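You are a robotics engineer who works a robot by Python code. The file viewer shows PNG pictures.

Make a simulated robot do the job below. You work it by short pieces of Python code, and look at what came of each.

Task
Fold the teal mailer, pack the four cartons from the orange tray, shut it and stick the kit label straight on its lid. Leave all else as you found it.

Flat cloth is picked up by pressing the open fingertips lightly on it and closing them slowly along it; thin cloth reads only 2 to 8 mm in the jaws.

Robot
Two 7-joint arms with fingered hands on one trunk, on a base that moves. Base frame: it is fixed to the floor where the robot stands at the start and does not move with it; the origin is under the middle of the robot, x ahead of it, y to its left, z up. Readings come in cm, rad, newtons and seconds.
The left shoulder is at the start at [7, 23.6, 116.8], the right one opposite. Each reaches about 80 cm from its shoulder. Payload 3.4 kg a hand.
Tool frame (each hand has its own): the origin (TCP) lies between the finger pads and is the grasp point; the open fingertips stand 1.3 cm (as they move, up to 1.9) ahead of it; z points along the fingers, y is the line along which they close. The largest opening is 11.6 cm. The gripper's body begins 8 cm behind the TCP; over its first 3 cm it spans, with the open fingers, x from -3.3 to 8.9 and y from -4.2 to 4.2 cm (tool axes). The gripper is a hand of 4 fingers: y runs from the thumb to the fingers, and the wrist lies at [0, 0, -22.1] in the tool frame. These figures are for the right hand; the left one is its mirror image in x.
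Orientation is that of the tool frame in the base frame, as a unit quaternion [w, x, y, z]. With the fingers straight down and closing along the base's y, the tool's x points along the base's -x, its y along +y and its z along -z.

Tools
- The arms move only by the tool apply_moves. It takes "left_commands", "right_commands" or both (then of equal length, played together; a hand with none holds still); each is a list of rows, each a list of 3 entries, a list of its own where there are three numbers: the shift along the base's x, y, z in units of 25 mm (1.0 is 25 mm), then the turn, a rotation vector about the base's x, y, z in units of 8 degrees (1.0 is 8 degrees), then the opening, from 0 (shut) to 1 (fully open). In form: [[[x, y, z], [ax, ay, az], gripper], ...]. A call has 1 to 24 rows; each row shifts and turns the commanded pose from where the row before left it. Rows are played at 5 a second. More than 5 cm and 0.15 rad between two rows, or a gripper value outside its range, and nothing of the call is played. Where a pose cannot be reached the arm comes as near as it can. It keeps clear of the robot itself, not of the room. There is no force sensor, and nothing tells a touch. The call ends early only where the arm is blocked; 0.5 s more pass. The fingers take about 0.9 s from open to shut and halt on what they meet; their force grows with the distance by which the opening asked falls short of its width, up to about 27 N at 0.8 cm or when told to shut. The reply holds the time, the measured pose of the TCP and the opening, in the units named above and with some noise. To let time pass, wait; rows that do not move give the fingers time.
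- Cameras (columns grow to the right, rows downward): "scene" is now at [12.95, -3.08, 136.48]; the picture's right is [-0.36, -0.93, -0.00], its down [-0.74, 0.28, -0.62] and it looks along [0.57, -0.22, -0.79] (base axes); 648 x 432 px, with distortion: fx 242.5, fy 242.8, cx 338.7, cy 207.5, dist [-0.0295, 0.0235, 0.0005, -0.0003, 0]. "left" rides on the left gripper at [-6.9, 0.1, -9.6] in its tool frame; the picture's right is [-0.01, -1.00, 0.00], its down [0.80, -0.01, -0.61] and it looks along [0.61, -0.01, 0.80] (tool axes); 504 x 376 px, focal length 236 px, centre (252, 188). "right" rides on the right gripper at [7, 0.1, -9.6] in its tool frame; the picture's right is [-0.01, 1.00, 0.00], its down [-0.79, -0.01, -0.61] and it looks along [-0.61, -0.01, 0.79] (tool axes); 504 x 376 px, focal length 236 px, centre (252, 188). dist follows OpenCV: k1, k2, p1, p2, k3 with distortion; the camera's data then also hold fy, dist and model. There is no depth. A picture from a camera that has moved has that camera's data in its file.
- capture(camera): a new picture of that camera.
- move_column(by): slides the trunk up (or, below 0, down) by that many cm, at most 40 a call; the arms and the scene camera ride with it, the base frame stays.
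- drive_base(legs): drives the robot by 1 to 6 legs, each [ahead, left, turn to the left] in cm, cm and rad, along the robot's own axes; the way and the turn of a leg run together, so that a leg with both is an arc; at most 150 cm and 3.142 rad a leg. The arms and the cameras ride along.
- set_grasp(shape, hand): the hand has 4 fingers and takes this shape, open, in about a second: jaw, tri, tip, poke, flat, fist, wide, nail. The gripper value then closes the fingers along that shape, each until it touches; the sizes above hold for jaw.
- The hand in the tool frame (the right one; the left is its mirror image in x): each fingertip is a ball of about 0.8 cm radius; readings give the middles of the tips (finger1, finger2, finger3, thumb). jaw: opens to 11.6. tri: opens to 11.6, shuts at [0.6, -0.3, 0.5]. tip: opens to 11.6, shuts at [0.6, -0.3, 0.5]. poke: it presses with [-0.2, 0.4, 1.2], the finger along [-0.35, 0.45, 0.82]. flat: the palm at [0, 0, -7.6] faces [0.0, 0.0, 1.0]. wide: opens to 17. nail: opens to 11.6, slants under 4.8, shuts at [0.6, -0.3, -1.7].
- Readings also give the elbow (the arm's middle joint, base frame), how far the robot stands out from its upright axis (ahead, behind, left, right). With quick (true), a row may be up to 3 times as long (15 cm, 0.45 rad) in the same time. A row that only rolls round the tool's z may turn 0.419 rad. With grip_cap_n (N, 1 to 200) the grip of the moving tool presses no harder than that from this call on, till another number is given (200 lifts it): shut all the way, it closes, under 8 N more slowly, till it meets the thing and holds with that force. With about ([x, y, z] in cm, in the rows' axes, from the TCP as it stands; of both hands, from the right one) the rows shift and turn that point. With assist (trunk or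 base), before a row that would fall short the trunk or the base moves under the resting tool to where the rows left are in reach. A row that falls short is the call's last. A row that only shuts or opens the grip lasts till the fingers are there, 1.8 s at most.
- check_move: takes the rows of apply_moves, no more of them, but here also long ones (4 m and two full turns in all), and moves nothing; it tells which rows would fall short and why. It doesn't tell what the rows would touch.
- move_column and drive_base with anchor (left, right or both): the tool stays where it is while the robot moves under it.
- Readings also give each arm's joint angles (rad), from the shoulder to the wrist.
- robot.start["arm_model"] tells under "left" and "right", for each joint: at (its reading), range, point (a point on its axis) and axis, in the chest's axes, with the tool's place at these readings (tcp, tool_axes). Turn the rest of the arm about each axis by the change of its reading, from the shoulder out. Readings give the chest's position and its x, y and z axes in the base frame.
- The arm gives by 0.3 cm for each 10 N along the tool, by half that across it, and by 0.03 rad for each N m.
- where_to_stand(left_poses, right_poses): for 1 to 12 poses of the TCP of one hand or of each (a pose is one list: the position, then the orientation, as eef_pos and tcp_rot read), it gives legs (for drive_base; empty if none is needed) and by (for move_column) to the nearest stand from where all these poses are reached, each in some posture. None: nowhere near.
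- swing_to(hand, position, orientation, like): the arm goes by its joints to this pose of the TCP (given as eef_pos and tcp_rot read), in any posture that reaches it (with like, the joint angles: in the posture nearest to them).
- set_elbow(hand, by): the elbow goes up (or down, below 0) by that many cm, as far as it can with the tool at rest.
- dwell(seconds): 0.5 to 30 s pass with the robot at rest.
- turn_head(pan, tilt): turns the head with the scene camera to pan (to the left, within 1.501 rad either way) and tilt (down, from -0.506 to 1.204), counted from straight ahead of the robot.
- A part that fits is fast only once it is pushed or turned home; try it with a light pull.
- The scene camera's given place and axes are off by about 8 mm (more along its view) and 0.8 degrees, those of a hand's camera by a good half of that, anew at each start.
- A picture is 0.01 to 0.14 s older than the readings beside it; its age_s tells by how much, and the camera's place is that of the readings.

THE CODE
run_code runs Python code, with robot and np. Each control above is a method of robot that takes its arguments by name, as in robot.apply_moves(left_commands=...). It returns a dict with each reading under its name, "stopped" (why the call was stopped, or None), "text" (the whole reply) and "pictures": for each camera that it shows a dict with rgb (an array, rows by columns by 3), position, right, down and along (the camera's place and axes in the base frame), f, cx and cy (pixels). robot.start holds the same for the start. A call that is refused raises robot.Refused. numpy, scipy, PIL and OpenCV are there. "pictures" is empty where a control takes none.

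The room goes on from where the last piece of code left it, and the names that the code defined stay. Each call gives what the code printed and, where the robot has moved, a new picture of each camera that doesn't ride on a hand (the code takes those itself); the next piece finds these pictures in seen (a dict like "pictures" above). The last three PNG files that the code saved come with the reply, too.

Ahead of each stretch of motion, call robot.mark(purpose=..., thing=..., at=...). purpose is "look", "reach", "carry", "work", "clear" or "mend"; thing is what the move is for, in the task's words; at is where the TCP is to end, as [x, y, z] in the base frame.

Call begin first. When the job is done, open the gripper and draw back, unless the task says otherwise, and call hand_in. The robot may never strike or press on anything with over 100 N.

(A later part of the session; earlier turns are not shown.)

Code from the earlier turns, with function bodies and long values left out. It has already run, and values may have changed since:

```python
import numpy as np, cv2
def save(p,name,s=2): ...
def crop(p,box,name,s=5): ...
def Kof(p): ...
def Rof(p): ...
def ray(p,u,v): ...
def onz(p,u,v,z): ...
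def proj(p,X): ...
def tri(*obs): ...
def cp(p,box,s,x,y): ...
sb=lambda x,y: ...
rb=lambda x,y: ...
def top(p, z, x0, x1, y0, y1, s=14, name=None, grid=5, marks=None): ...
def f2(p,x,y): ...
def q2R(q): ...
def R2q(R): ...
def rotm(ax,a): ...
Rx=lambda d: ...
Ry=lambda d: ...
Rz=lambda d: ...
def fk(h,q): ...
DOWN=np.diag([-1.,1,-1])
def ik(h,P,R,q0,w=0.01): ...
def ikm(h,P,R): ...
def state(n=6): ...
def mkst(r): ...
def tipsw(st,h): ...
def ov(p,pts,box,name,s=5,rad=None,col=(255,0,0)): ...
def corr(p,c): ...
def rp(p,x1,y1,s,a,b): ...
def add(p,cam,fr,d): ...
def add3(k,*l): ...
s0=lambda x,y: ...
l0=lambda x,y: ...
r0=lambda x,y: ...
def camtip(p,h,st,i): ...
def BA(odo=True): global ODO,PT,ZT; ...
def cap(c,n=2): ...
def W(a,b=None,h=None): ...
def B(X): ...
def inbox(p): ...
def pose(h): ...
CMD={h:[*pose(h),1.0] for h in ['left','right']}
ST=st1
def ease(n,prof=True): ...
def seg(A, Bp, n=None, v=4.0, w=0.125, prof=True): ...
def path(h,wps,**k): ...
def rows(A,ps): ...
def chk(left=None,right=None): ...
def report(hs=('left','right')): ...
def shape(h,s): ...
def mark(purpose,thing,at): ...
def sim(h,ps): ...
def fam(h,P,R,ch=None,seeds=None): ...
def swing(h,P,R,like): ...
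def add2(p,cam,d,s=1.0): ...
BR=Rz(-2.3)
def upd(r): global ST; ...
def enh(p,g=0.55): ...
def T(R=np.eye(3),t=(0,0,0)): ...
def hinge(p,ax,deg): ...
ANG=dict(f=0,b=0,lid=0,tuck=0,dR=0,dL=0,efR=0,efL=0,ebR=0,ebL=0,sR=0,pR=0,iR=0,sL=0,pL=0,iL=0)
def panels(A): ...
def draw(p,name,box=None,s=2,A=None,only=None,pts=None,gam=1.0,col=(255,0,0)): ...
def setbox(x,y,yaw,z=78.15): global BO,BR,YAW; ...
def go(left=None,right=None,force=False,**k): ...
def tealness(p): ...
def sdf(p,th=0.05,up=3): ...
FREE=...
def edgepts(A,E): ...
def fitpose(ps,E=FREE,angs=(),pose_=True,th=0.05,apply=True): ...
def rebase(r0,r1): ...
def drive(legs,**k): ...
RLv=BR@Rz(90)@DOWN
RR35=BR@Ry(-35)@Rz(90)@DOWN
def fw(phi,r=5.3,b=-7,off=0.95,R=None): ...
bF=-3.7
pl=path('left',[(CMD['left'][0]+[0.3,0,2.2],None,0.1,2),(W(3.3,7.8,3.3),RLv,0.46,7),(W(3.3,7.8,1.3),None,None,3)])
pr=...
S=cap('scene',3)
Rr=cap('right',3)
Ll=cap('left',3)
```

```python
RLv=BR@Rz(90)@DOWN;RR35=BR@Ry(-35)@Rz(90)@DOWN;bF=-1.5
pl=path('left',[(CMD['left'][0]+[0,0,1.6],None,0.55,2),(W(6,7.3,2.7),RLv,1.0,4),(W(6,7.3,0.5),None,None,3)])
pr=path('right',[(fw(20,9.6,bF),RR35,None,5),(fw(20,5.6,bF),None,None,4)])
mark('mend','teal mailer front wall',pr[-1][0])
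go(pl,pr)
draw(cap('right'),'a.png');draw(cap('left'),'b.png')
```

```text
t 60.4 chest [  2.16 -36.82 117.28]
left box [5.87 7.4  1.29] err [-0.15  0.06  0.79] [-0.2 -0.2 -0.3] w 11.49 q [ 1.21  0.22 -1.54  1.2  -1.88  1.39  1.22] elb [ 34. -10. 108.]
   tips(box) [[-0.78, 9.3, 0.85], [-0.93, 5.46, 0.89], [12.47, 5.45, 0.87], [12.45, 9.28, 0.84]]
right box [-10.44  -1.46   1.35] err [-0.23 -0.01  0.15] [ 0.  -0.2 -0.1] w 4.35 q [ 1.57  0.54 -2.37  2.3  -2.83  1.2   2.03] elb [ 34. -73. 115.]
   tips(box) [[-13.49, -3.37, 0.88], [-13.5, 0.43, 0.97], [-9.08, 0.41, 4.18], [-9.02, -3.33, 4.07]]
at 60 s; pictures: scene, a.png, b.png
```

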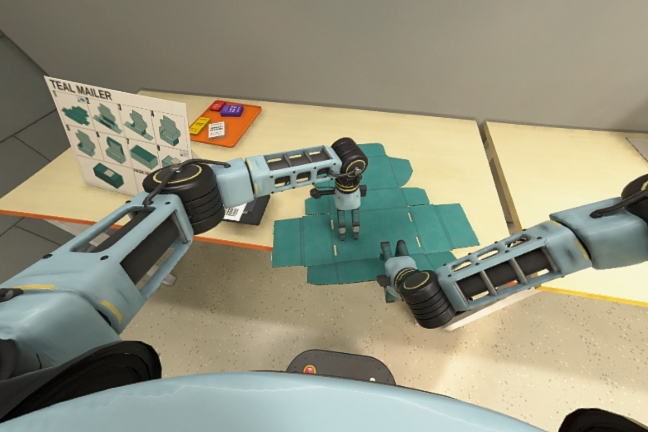

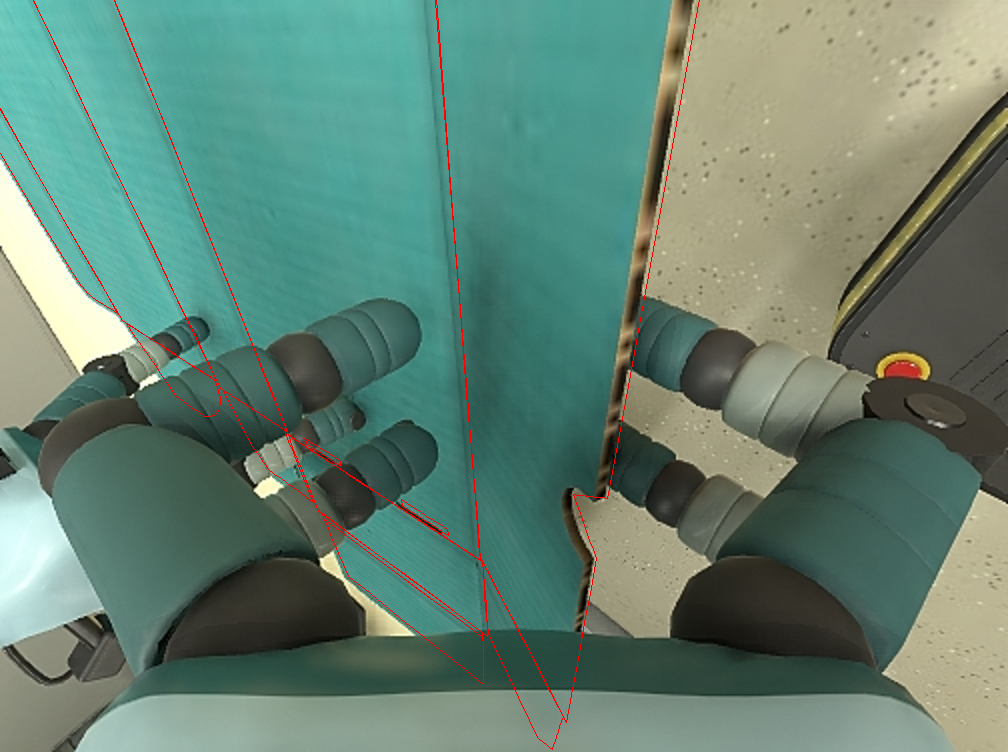

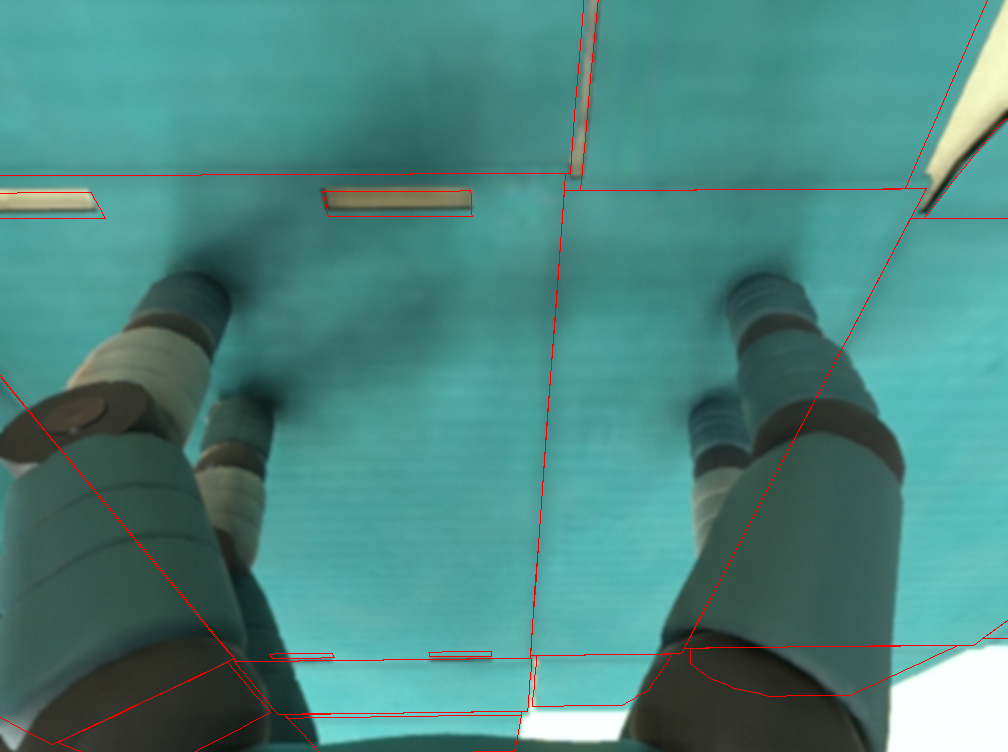

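```python
mark('work','teal mailer front wall',fw(90,5.8,bF))
go(right=[(fw(p,5.8,bF),RR35,0.37) for p in [27,36,46,56,66,76,84,90]])
ANG['f']=90;draw(cap('right'),'a.png');draw(cap('left'),'b.png');draw(cap('scene'),'c.png',(200,100,560,340),3)
```

```text
t 62.6 chest [  2.16 -36.92 117.33]
left box [5.93 7.4  1.29] err [-0.09  0.08  0.79] [-0.3  0.  -0.1] w 11.47 q [ 1.21  0.22 -1.54  1.19 -1.88  1.4   1.22] elb [ 35. -10. 108.]
   tips(box) [[-0.69, 9.29, 0.81], [-0.69, 5.49, 0.87], [12.53, 5.48, 0.84], [12.53, 9.26, 0.81]]
right box [-6.   -1.8   5.99] err [-0.34 -0.39  0.02] [ 0.1 -0.1 -0. ] w 4.31 q [ 1.72  0.57 -2.28  2.28 -2.6   1.11  1.88] elb [ 33. -73. 119.]
   tips(box) [[-9.11, -3.68, 5.68], [-9.06, 0.08, 5.61], [-4.64, 0.06, 8.82], [-4.58, -3.68, 8.71]]
at 63 s; pictures: scene, a.png, b.png, c.png
```

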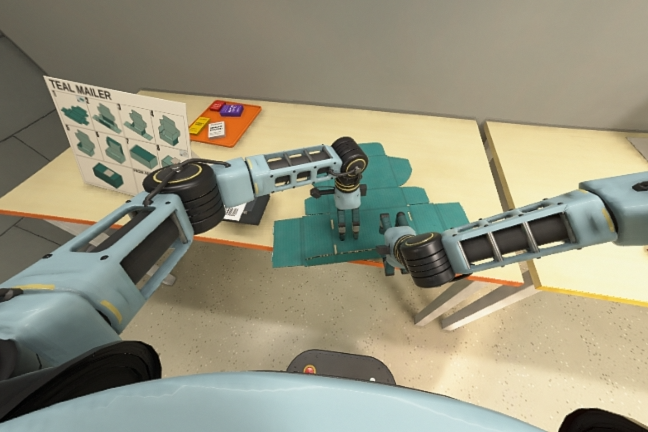

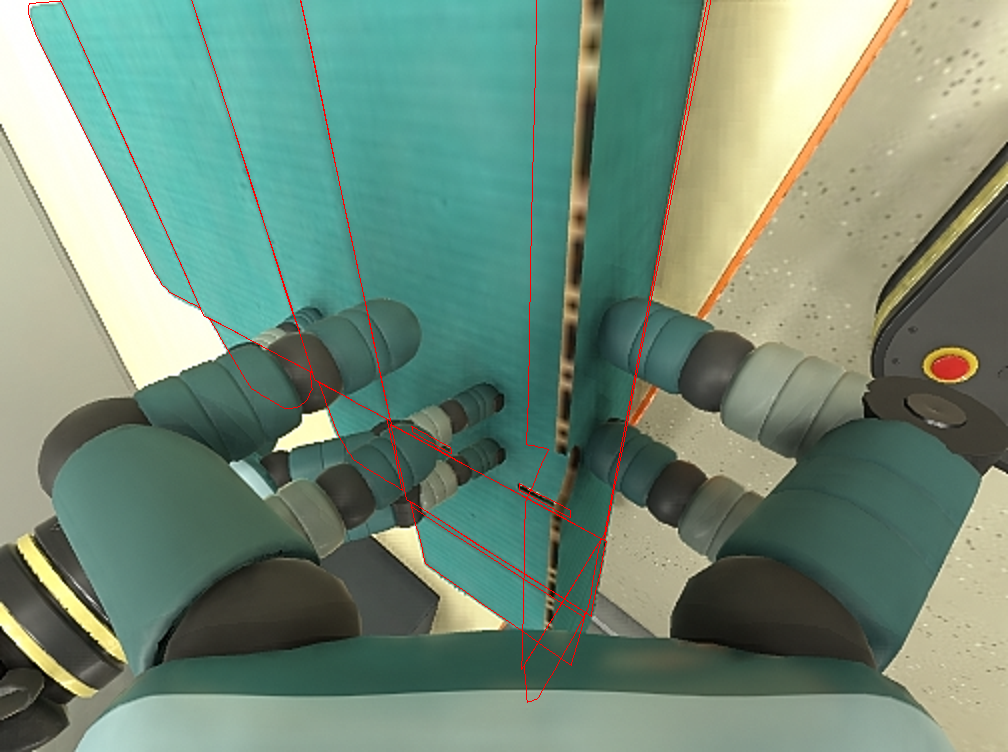

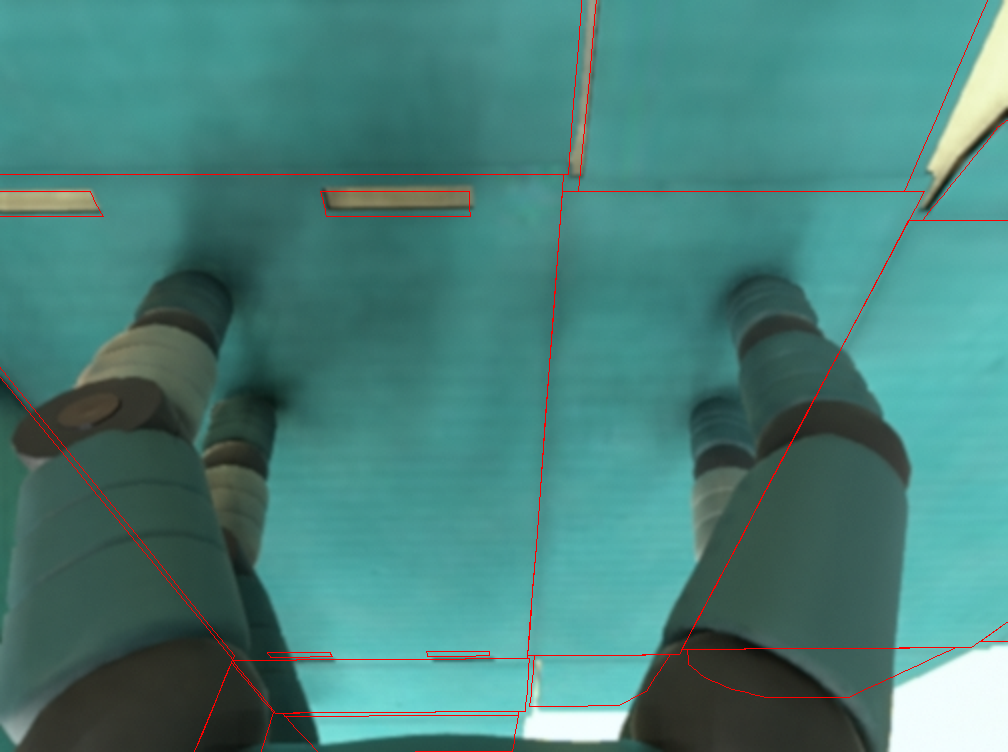

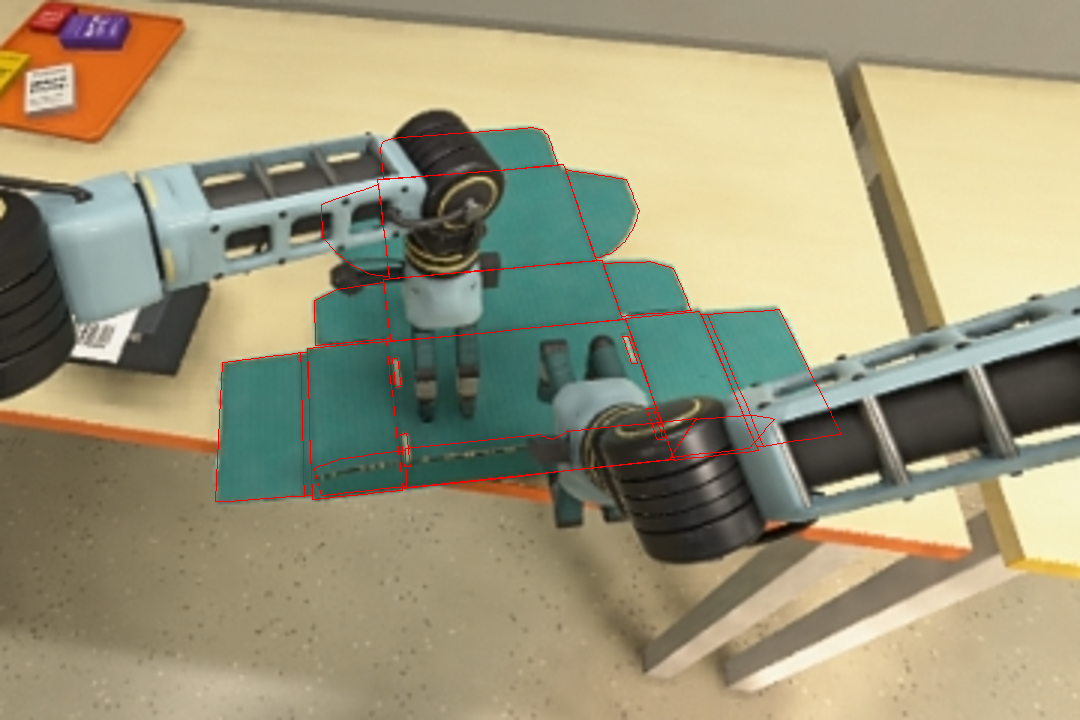

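```python
go(right=[(fw(p,5.8,bF),RR35,0.37) for p in [97,106,115,123,129]])
ANG['f']=124;Ra=cap('right');draw(Ra,'a.png')
go(right=[(fw(p,5.8,bF),RR35,0.37) for p in [122,110,97,85,76]])
ANG['f']=90;Rb=cap('right');draw(Rb,'b.png');draw(cap('scene'),'c.png',(200,100,560,340),3)
```

```text
t 64.2 chest [  2.18 -36.89 117.01]
left box [5.91 7.35 1.29] err [-0.1   0.02  0.79] [-0.3 -0.1  0.2] w 11.59 q [ 1.22  0.22 -1.54  1.2  -1.88  1.4   1.22] elb [ 35. -10. 107.]
   tips(box) [[-0.71, 9.2, 0.8], [-0.68, 5.51, 0.81], [12.5, 5.48, 0.73], [12.52, 9.11, 0.83]]
right box [-2.2  -1.67  5.53] err [-0.43 -0.27  0.26] [ 0.1 -0.1 -0. ] w 4.25 q [ 1.73  0.52 -2.26  2.14 -2.53  1.02  1.82] elb [ 34. -72. 119.]
   tips(box) [[-5.31, -3.55, 5.22], [-5.19, 0.23, 5.35], [-0.84, 0.2, 8.37], [-0.78, -3.54, 8.26]]
t 65.8 chest [  2.29 -36.93 117.23]
left box [6.03 7.37 1.26] err [0.01 0.08 0.76] [-0.3 -0.1  0.1] w 11.42 q [ 1.21  0.22 -1.54  1.19 -1.88  1.39  1.22] elb [ 35. -10. 108.]
   tips(box) [[-0.59, 9.24, 0.76], [-0.57, 5.55, 0.77], [12.61, 5.5, 0.7], [12.52, 9.27, 0.94]]
right box [-7.24 -1.69  5.51] err [-0.24 -0.25 -0.06] [ 0.1 -0.2 -0. ] w 4.37 q [ 1.7   0.58 -2.29  2.31 -2.64  1.14  1.91] elb [ 33. -73. 118.]
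   tips(box) [[-10.35, -3.57, 5.2], [-10.31, 0.19, 5.01], [-5.89, 0.18, 8.34], [-5.82, -3.56, 8.23]]
at 66 s; pictures: scene, a.png, b.png, c.png
```

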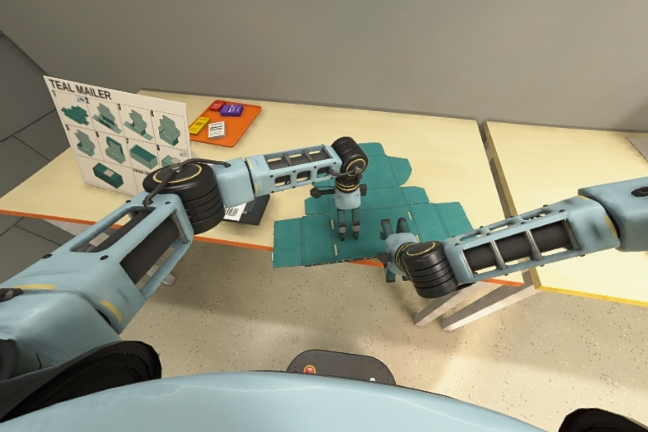

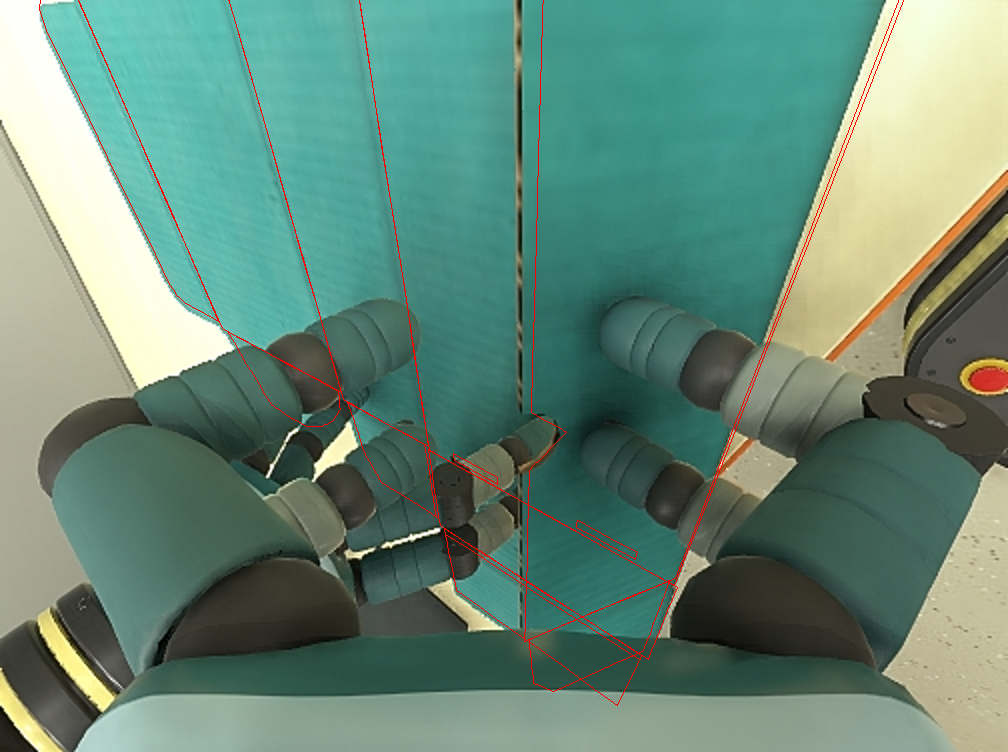

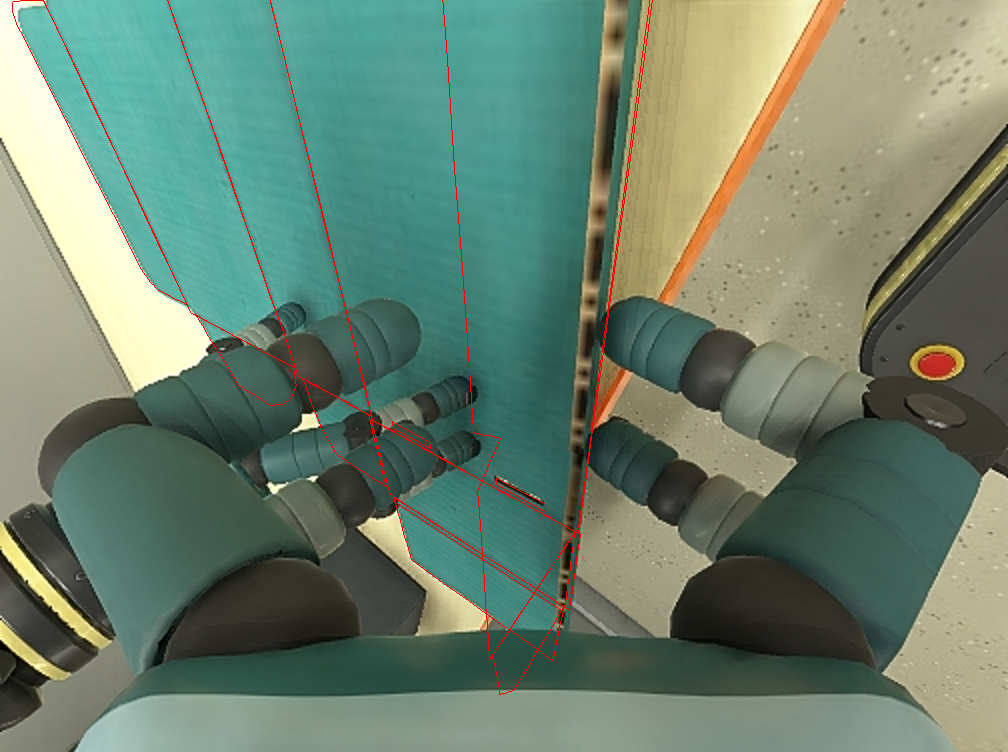

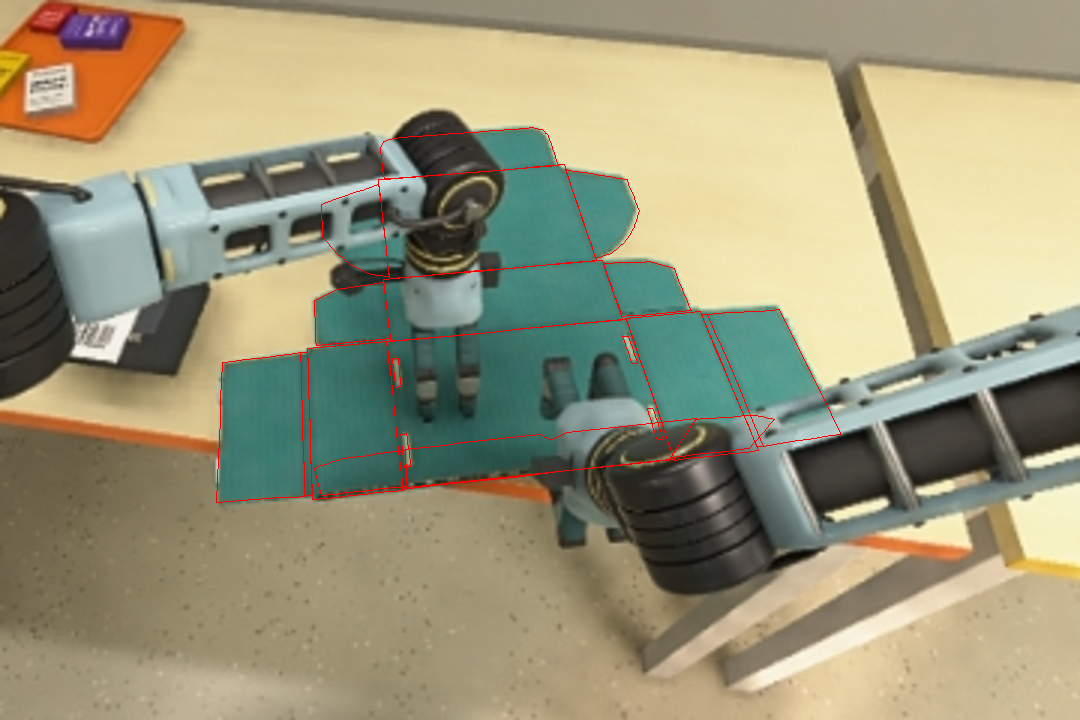

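```python
def wallang(p,uv,which='f'):
    # angle at which the wall's free edge projects through pixel uv
    best=None
    for f in np.arange(0,180,0.5):
        A=dict(ANG);A[which]=f;pl=W(panels(A)[which]);e=proj(p,np.linspace(pl[1],pl[-2],200));d=np.linalg.norm(e-uv,axis=1).min()
        if best is None or d<best[0]:best=(d,f)
    return best
print(wallang(Ra,(260,100)),wallang(Rb,(297,100)))
go(right=[(fw(p,5.8,bF),RR35,0.37) for p in [70,60,53]])
Rb=cap('right');ANG['f']=62;draw(Rb,'b.png')
```

```text
(np.float64(0.5581811246008186), np.float64(161.5)) (np.float64(1.8944893995579333), np.float64(71.5))
t 67.0 chest [  2.26 -36.92 117.54]
left box [5.9  7.31 1.3 ] err [-0.1  -0.02  0.8 ] [-0.3 -0.3  0.1] w 11.54 q [ 1.21  0.22 -1.54  1.19 -1.88  1.39  1.22] elb [ 35. -11. 108.]
   tips(box) [[-0.67, 9.15, 0.81], [-0.69, 5.48, 0.8], [12.49, 5.44, 0.76], [12.45, 9.23, 0.79]]
right box [-9.21 -1.71  4.21] err [-0.28 -0.28 -0.02] [ 0.2 -0.1 -0.1] w 4.29 q [ 1.66  0.57 -2.33  2.34 -2.73  1.18  1.97] elb [ 33. -74. 117.]
   tips(box) [[-12.32, -3.58, 3.9], [-12.26, 0.16, 3.87], [-7.85, 0.15, 7.05], [-7.79, -3.59, 6.93]]
at 67 s; pictures: scene, b.png
```

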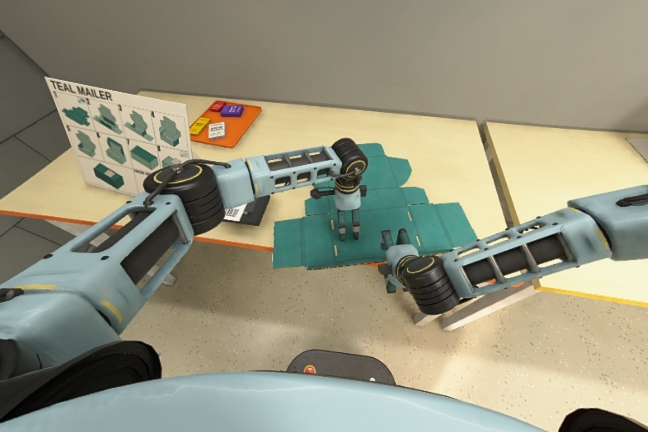

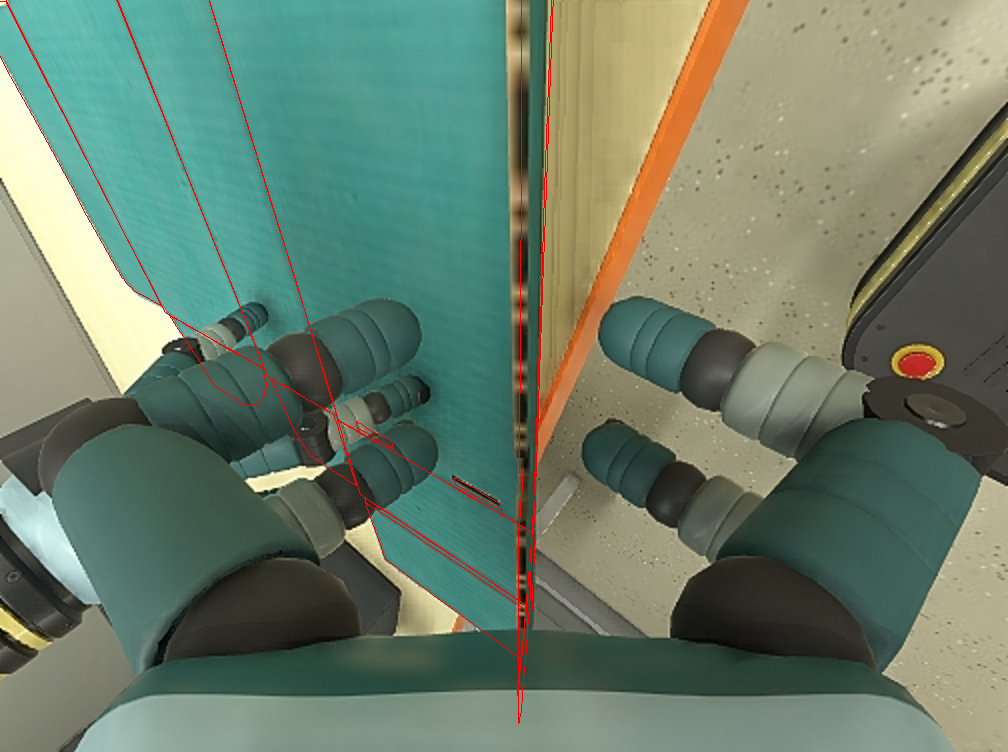

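```python
bF=-3
def Rt(t): return BR@Ry(-t)@Rz(90)@DOWN
def fwp(p,r=5.8):
    t=np.interp(p,[100,170],[35,15]);return (fw(p,r,bF,R=Rt(t)),Rt(t),0.37)
mark('work','hold teal mailer base',W(9,7.3,0.55))
go(left=path('left',[(W(6,7.3,2),None,None,2),(W(9,7.3,2),None,None,2),(W(9,7.3,0.55),None,None,2)]),right=path('right',[fwp(56)+(6,)]),rep=False)
mark('work','teal mailer front wall',fwp(150)[0])
go(right=[fwp(p) for p in [66,79,93,107,120,132,143,150]])
ANG['f']=148;draw(cap('right'),'a.png');draw(cap('left'),'b.png')
```

```text
t 71.6 chest [  2.05 -37.05 116.78]
left box [8.88 7.34 1.23] err [-0.13  0.02  0.68] [-0.2 -0.1  0.2] w 11.55 q [ 1.23  0.15 -1.52  1.01 -1.85  1.38  1.1 ] elb [ 35. -12. 108.]
   tips(box) [[2.35, 9.2, 0.83], [2.42, 5.56, 0.81], [15.6, 5.48, 0.86], [15.45, 9.18, 0.7]]
right box [-0.81 -3.05  3.64] err [-0.68 -0.21  0.52] [0.4 0.2 0.4] w 4.24 q [ 1.72  0.51 -2.2   1.91 -2.05  0.9   1.39] elb [ 34. -72. 119.]
   tips(box) [[-3.88, -4.96, 4.11], [-3.89, -1.16, 4.21], [1.2, -1.18, 6.06], [1.27, -4.92, 5.91]]
at 72 s; pictures: scene, a.png, b.png
```

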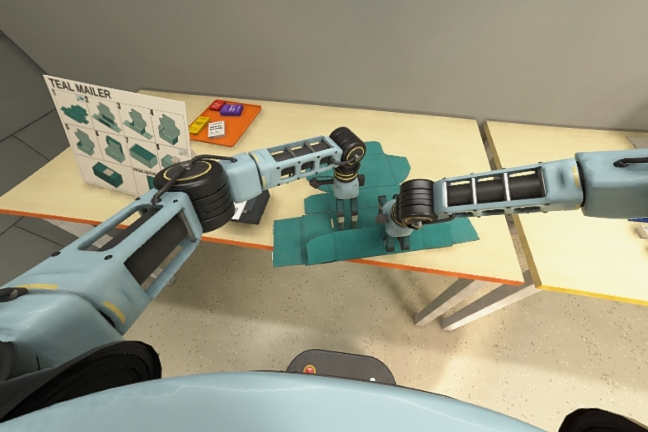

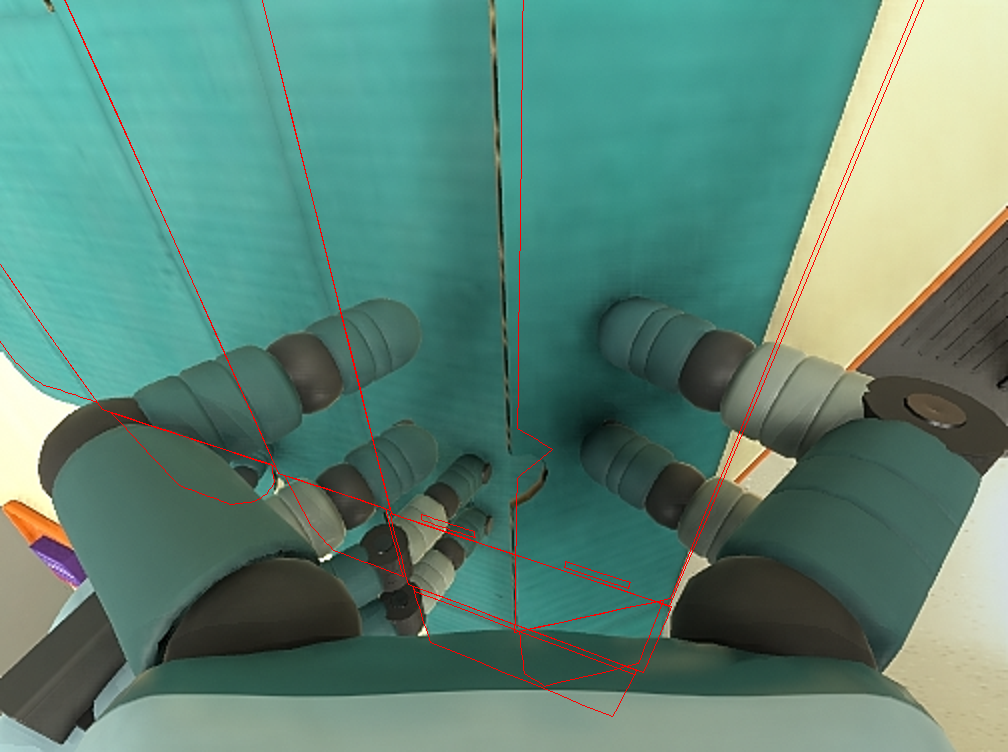

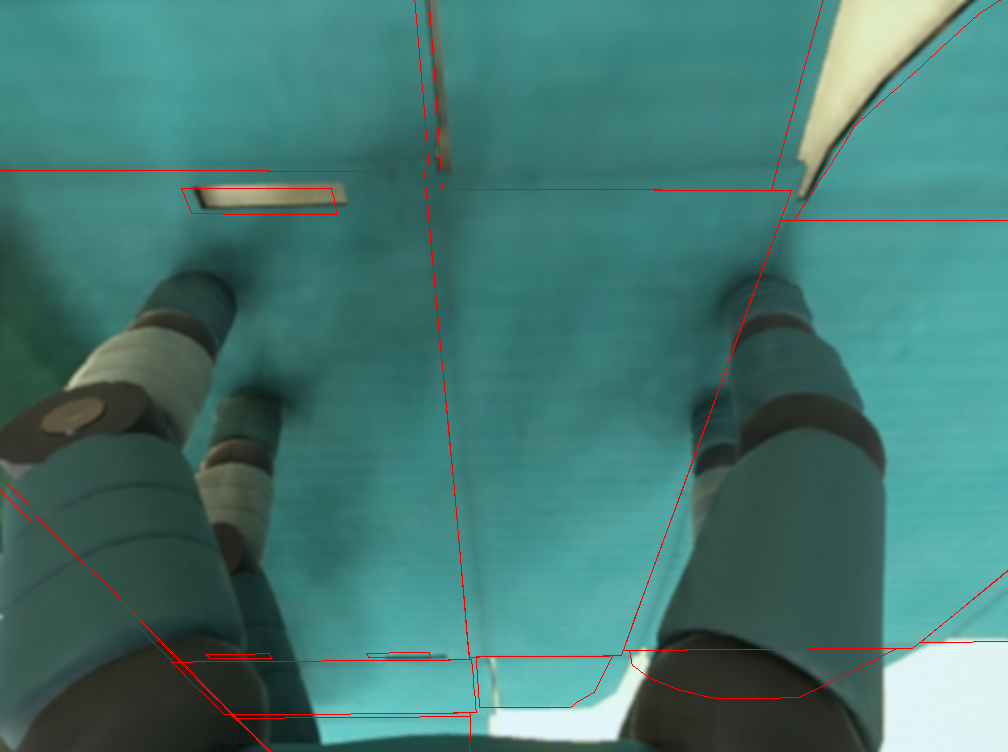

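```python
go(right=[fwp(p) for p in [145,141]])
r=robot.dwell(seconds=4);upd(r);report()
Ra=cap('right')
go(right=[fwp(p) for p in [130,115,100,85,72,62]])
fitpose(cap('scene',3),E={k:v for k,v in FREE.items() if k not in('f','efL','efR')})
Rb=cap('right');ANG['f']=68;draw(Rb,'b.png');ANG['f']=135;draw(Ra,'a.png')
```

```text
t 72.6 chest [  2.33 -37.06 116.75]
left box [8.99 7.32 1.2 ] err [-0.02  0.02  0.65] [-0.3 -0.2  0. ] w 11.45 q [ 1.23  0.16 -1.52  1.02 -1.86  1.38  1.1 ] elb [ 35. -12. 108.]
   tips(box) [[2.4, 9.23, 0.8], [2.35, 5.44, 0.75], [15.48, 5.39, 0.73], [15.55, 9.21, 0.68]]
right box [-0.94 -3.07  4.09] err [-0.2  -0.11  0.17] [ 0.5 -0.2  0.5] w 4.33 q [ 1.72  0.54 -2.2   1.97 -2.15  0.91  1.48] elb [ 34. -73. 119.]
   tips(box) [[-4.03, -4.98, 4.4], [-4.13, -1.25, 4.38], [0.94, -1.2, 6.62], [1.02, -4.94, 6.46]]
left box [8.93 7.32 1.2 ] err [-0.08  0.    0.65] [-0.2 -0.2 -0.1] w 11.56 q [ 1.23  0.16 -1.52  1.02 -1.86  1.38  1.1 ] elb [ 35. -12. 108.]
   tips(box) [[2.34, 9.23, 0.81], [2.29, 5.39, 0.87], [15.5, 5.41, 0.84], [15.55, 9.22, 0.65]]
right box [-1.06 -2.94  4.1 ] err [-0.35 -0.02  0.17] [ 0.4 -0.2  0.4] w 4.31 q [ 1.72  0.54 -2.2   1.97 -2.16  0.91  1.48] elb [ 34. -72. 119.]
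   tips(box) [[-4.16, -4.84, 4.41], [-4.19, -1.13, 4.41], [0.83, -1.07, 6.62], [0.89, -4.81, 6.47]]
t 78.3 chest [  2.15 -37.03 117.27]
left box [8.93 7.34 1.17] err [-0.07  0.02  0.62] [-0.3 -0.1 -0.1] w 11.42 q [ 1.23  0.15 -1.53  1.01 -1.86  1.38  1.1 ] elb [ 35. -12. 108.]
   tips(box) [[2.29, 9.27, 0.66], [2.3, 5.41, 0.85], [15.51, 5.42, 0.81], [15.49, 9.14, 0.77]]
right box [-8.31 -3.04  4.94] err [-0.11 -0.06  0.09] [-0.2 -0.2  0.2] w 4.3 q [ 1.63  0.68 -2.28  2.35 -2.72  1.16  1.85] elb [ 32. -76. 117.]
   tips(box) [[-11.42, -4.93, 4.64], [-11.43, -1.22, 4.6], [-6.96, -1.15, 7.77], [-6.89, -4.89, 7.67]]
fit [ 49.86 -42.21  14.5   -0.09] inliers 0.76
at 78 s; pictures: scene, b.png, a.png
```

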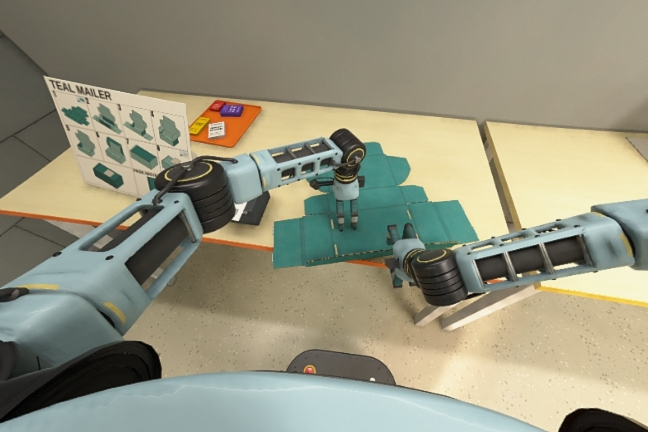

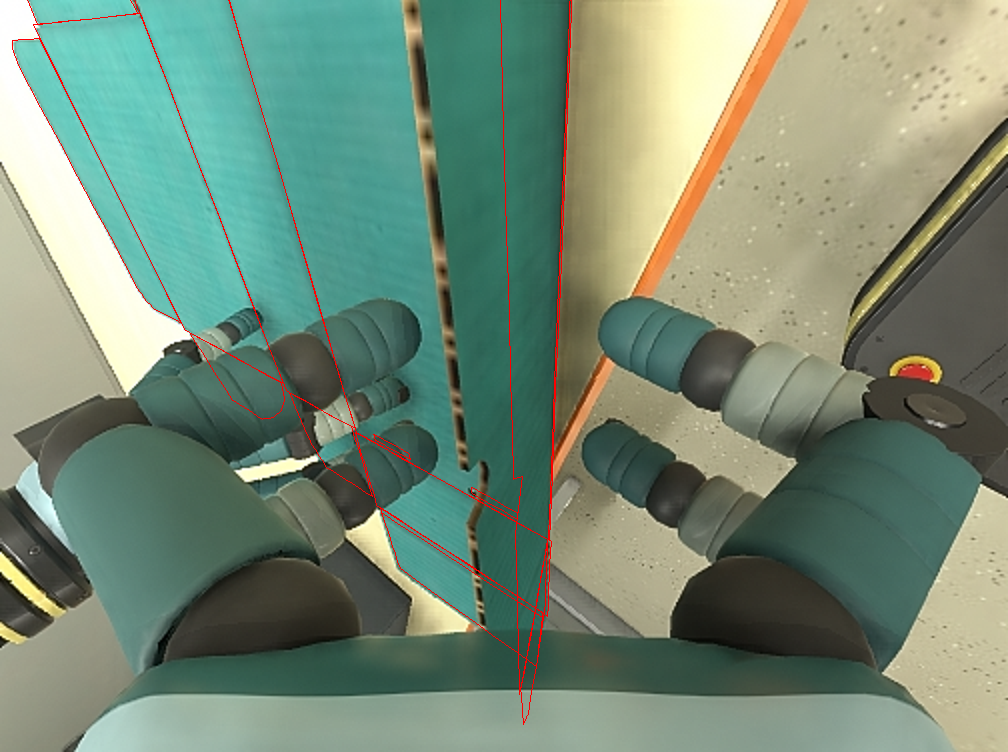

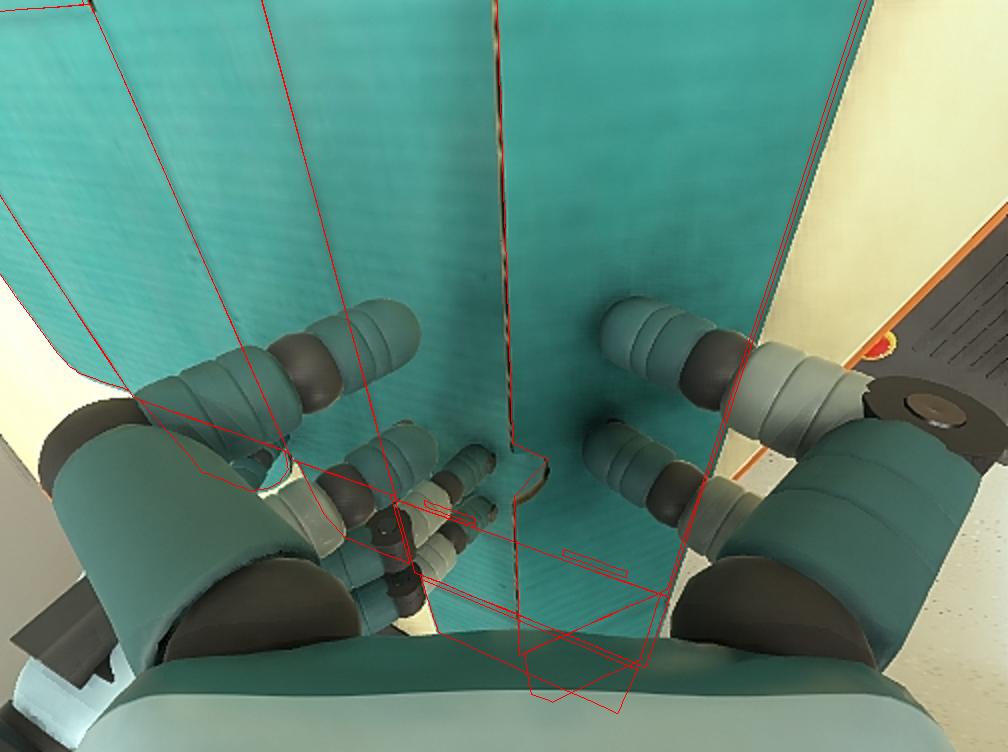

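```python
print(wallang(Rb,(216,100)),wallang(Rb,(236,300)))
ANG['f']=wallang(Rb,(216,100))[1]
draw(cap('scene'),'c.png',(200,100,560,340),3)
print(ST['r']['t'])
```

```text
(np.float64(0.6889853098272158), np.float64(78.0)) (np.float64(0.24326221535400738), np.float64(80.0))
78.3
at 78 s; pictures: c.png
```

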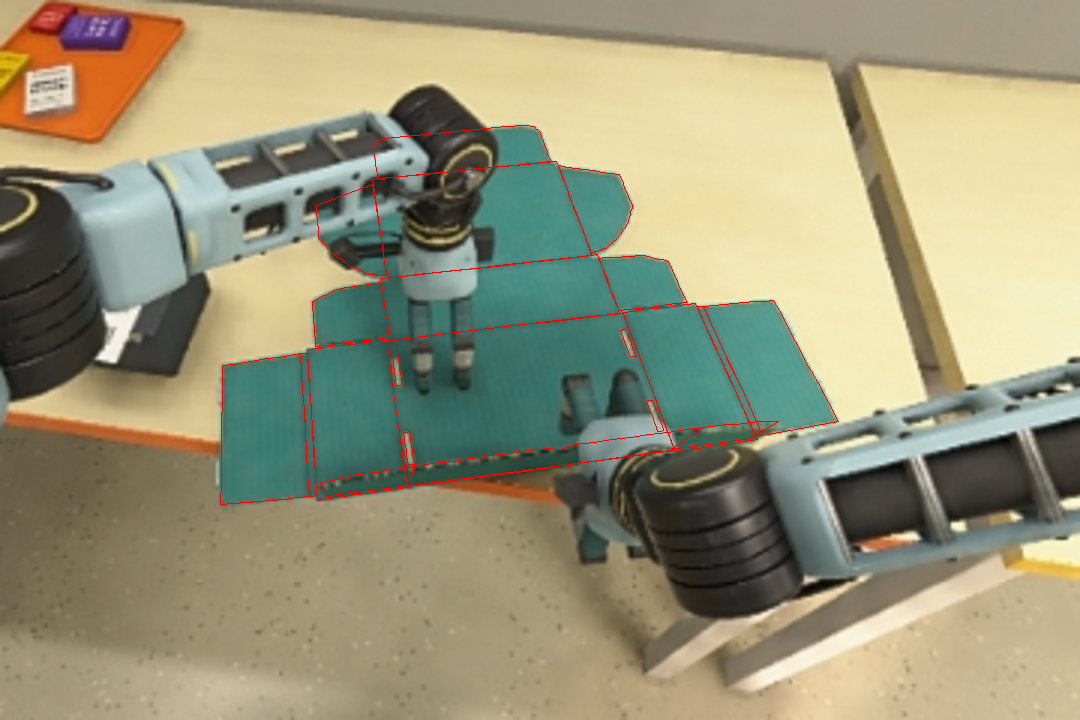

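```python
mark('work','teal mailer front wall',fwp(138)[0])
go(right=[fwp(p) for p in [72,86,101,115,127,135,138]],rep=False)
r=robot.dwell(seconds=10);upd(r);report(['right'])
Ra=cap('right')
go(right=[fwp(p) for p in [128,113,98,86,78]])
Rb=cap('right');ANG['f']=90;draw(Rb,'b.png');ANG['f']=135;draw(Ra,'a.png')
```

```text
right box [-1.25 -3.09  4.39] err [-0.27 -0.16  0.22] [ 0.1 -0.5  0.3] w 4.26 q [ 1.67  0.56 -2.16  1.96 -2.2   0.92  1.43] elb [ 34. -73. 118.]
   tips(box) [[-4.32, -4.97, 4.7], [-4.38, -1.27, 4.63], [0.59, -1.21, 6.93], [0.65, -4.95, 6.81]]
t 91.9 chest [  2.35 -36.97 117.23]
left box [8.61 7.16 1.28] err [-0.03 -0.08  0.73] [-0.3 -0.2 -0.2] w 11.5 q [ 1.23  0.15 -1.53  1.01 -1.86  1.38  1.1 ] elb [ 35. -12. 108.]
   tips(box) [[2.0, 9.27, 0.8], [1.86, 5.43, 0.76], [15.12, 5.02, 0.86], [15.24, 8.75, 0.92]]
right box [-7.02 -3.05  5.67] err [-0.23 -0.11  0.03] [-0.1 -0.2  0. ] w 4.26 q [ 1.65  0.71 -2.23  2.31 -2.66  1.1   1.74] elb [ 32. -77. 117.]
   tips(box) [[-10.1, -4.92, 5.41], [-10.13, -1.22, 5.33], [-5.67, -1.17, 8.51], [-5.6, -4.91, 8.4]]
at 92 s; pictures: scene, b.png, a.png
```

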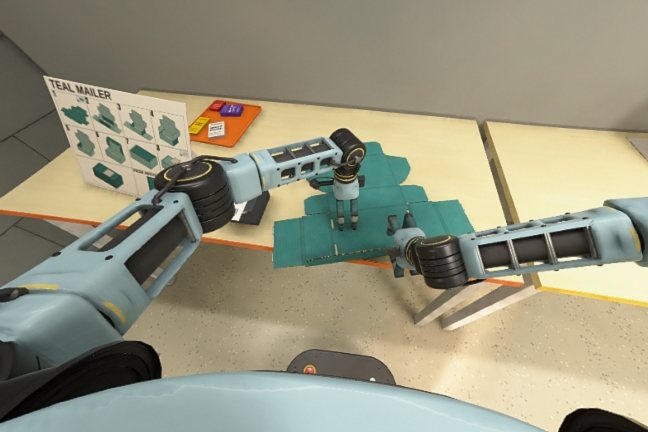

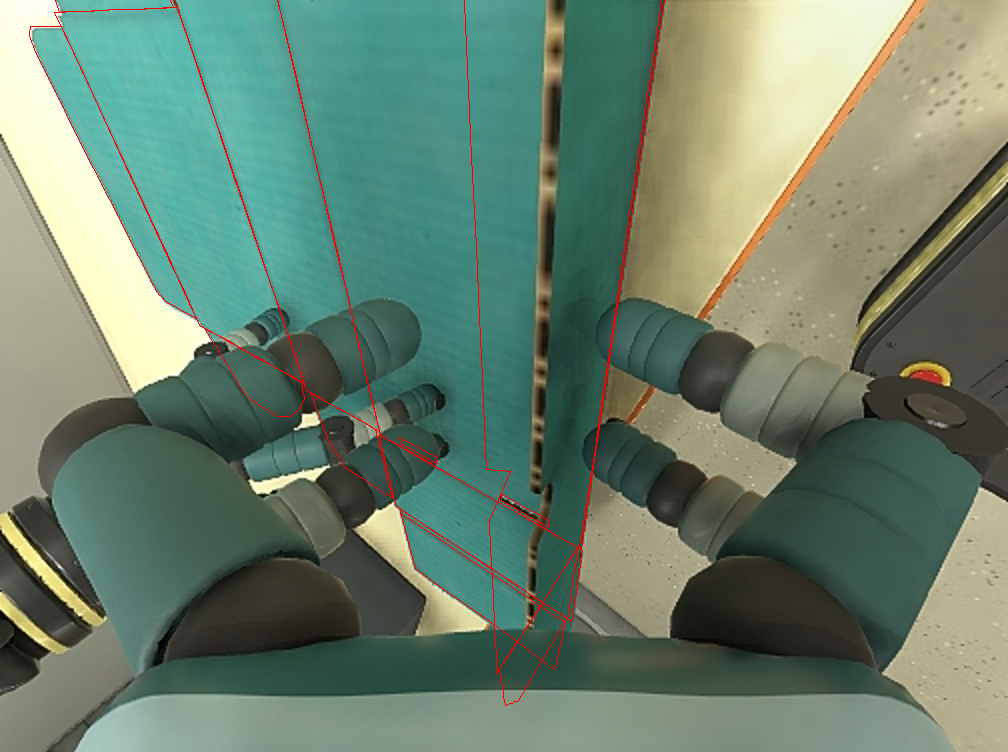

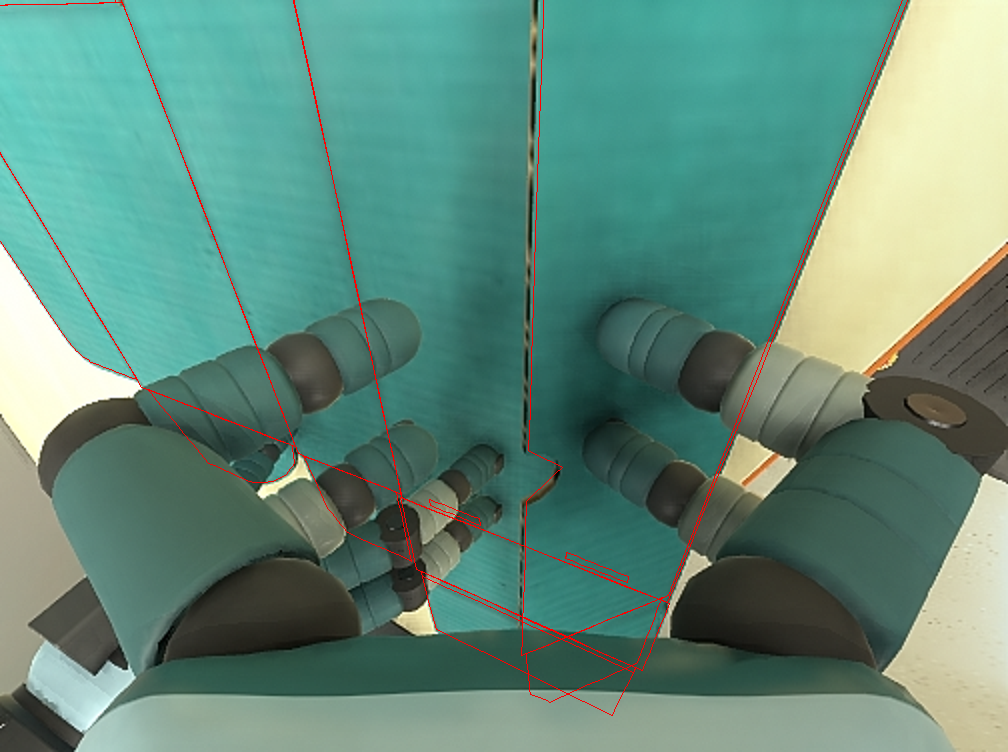

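```python
print(wallang(Rb,(272.7,100)),wallang(Rb,(268,200)))
S=cap('scene',10)
# rectify the card
src=np.float32([[46,76],[187,101],[199,210],[83,183]])
crop(S,(35,65,215,215),'a.png',7)
print(ST['r']['t'])
```

```text
(np.float64(0.07499305221048204), np.float64(79.5)) (np.float64(0.8832227150189004), np.float64(79.5))
91.9
at 92 s; pictures: a.png
```

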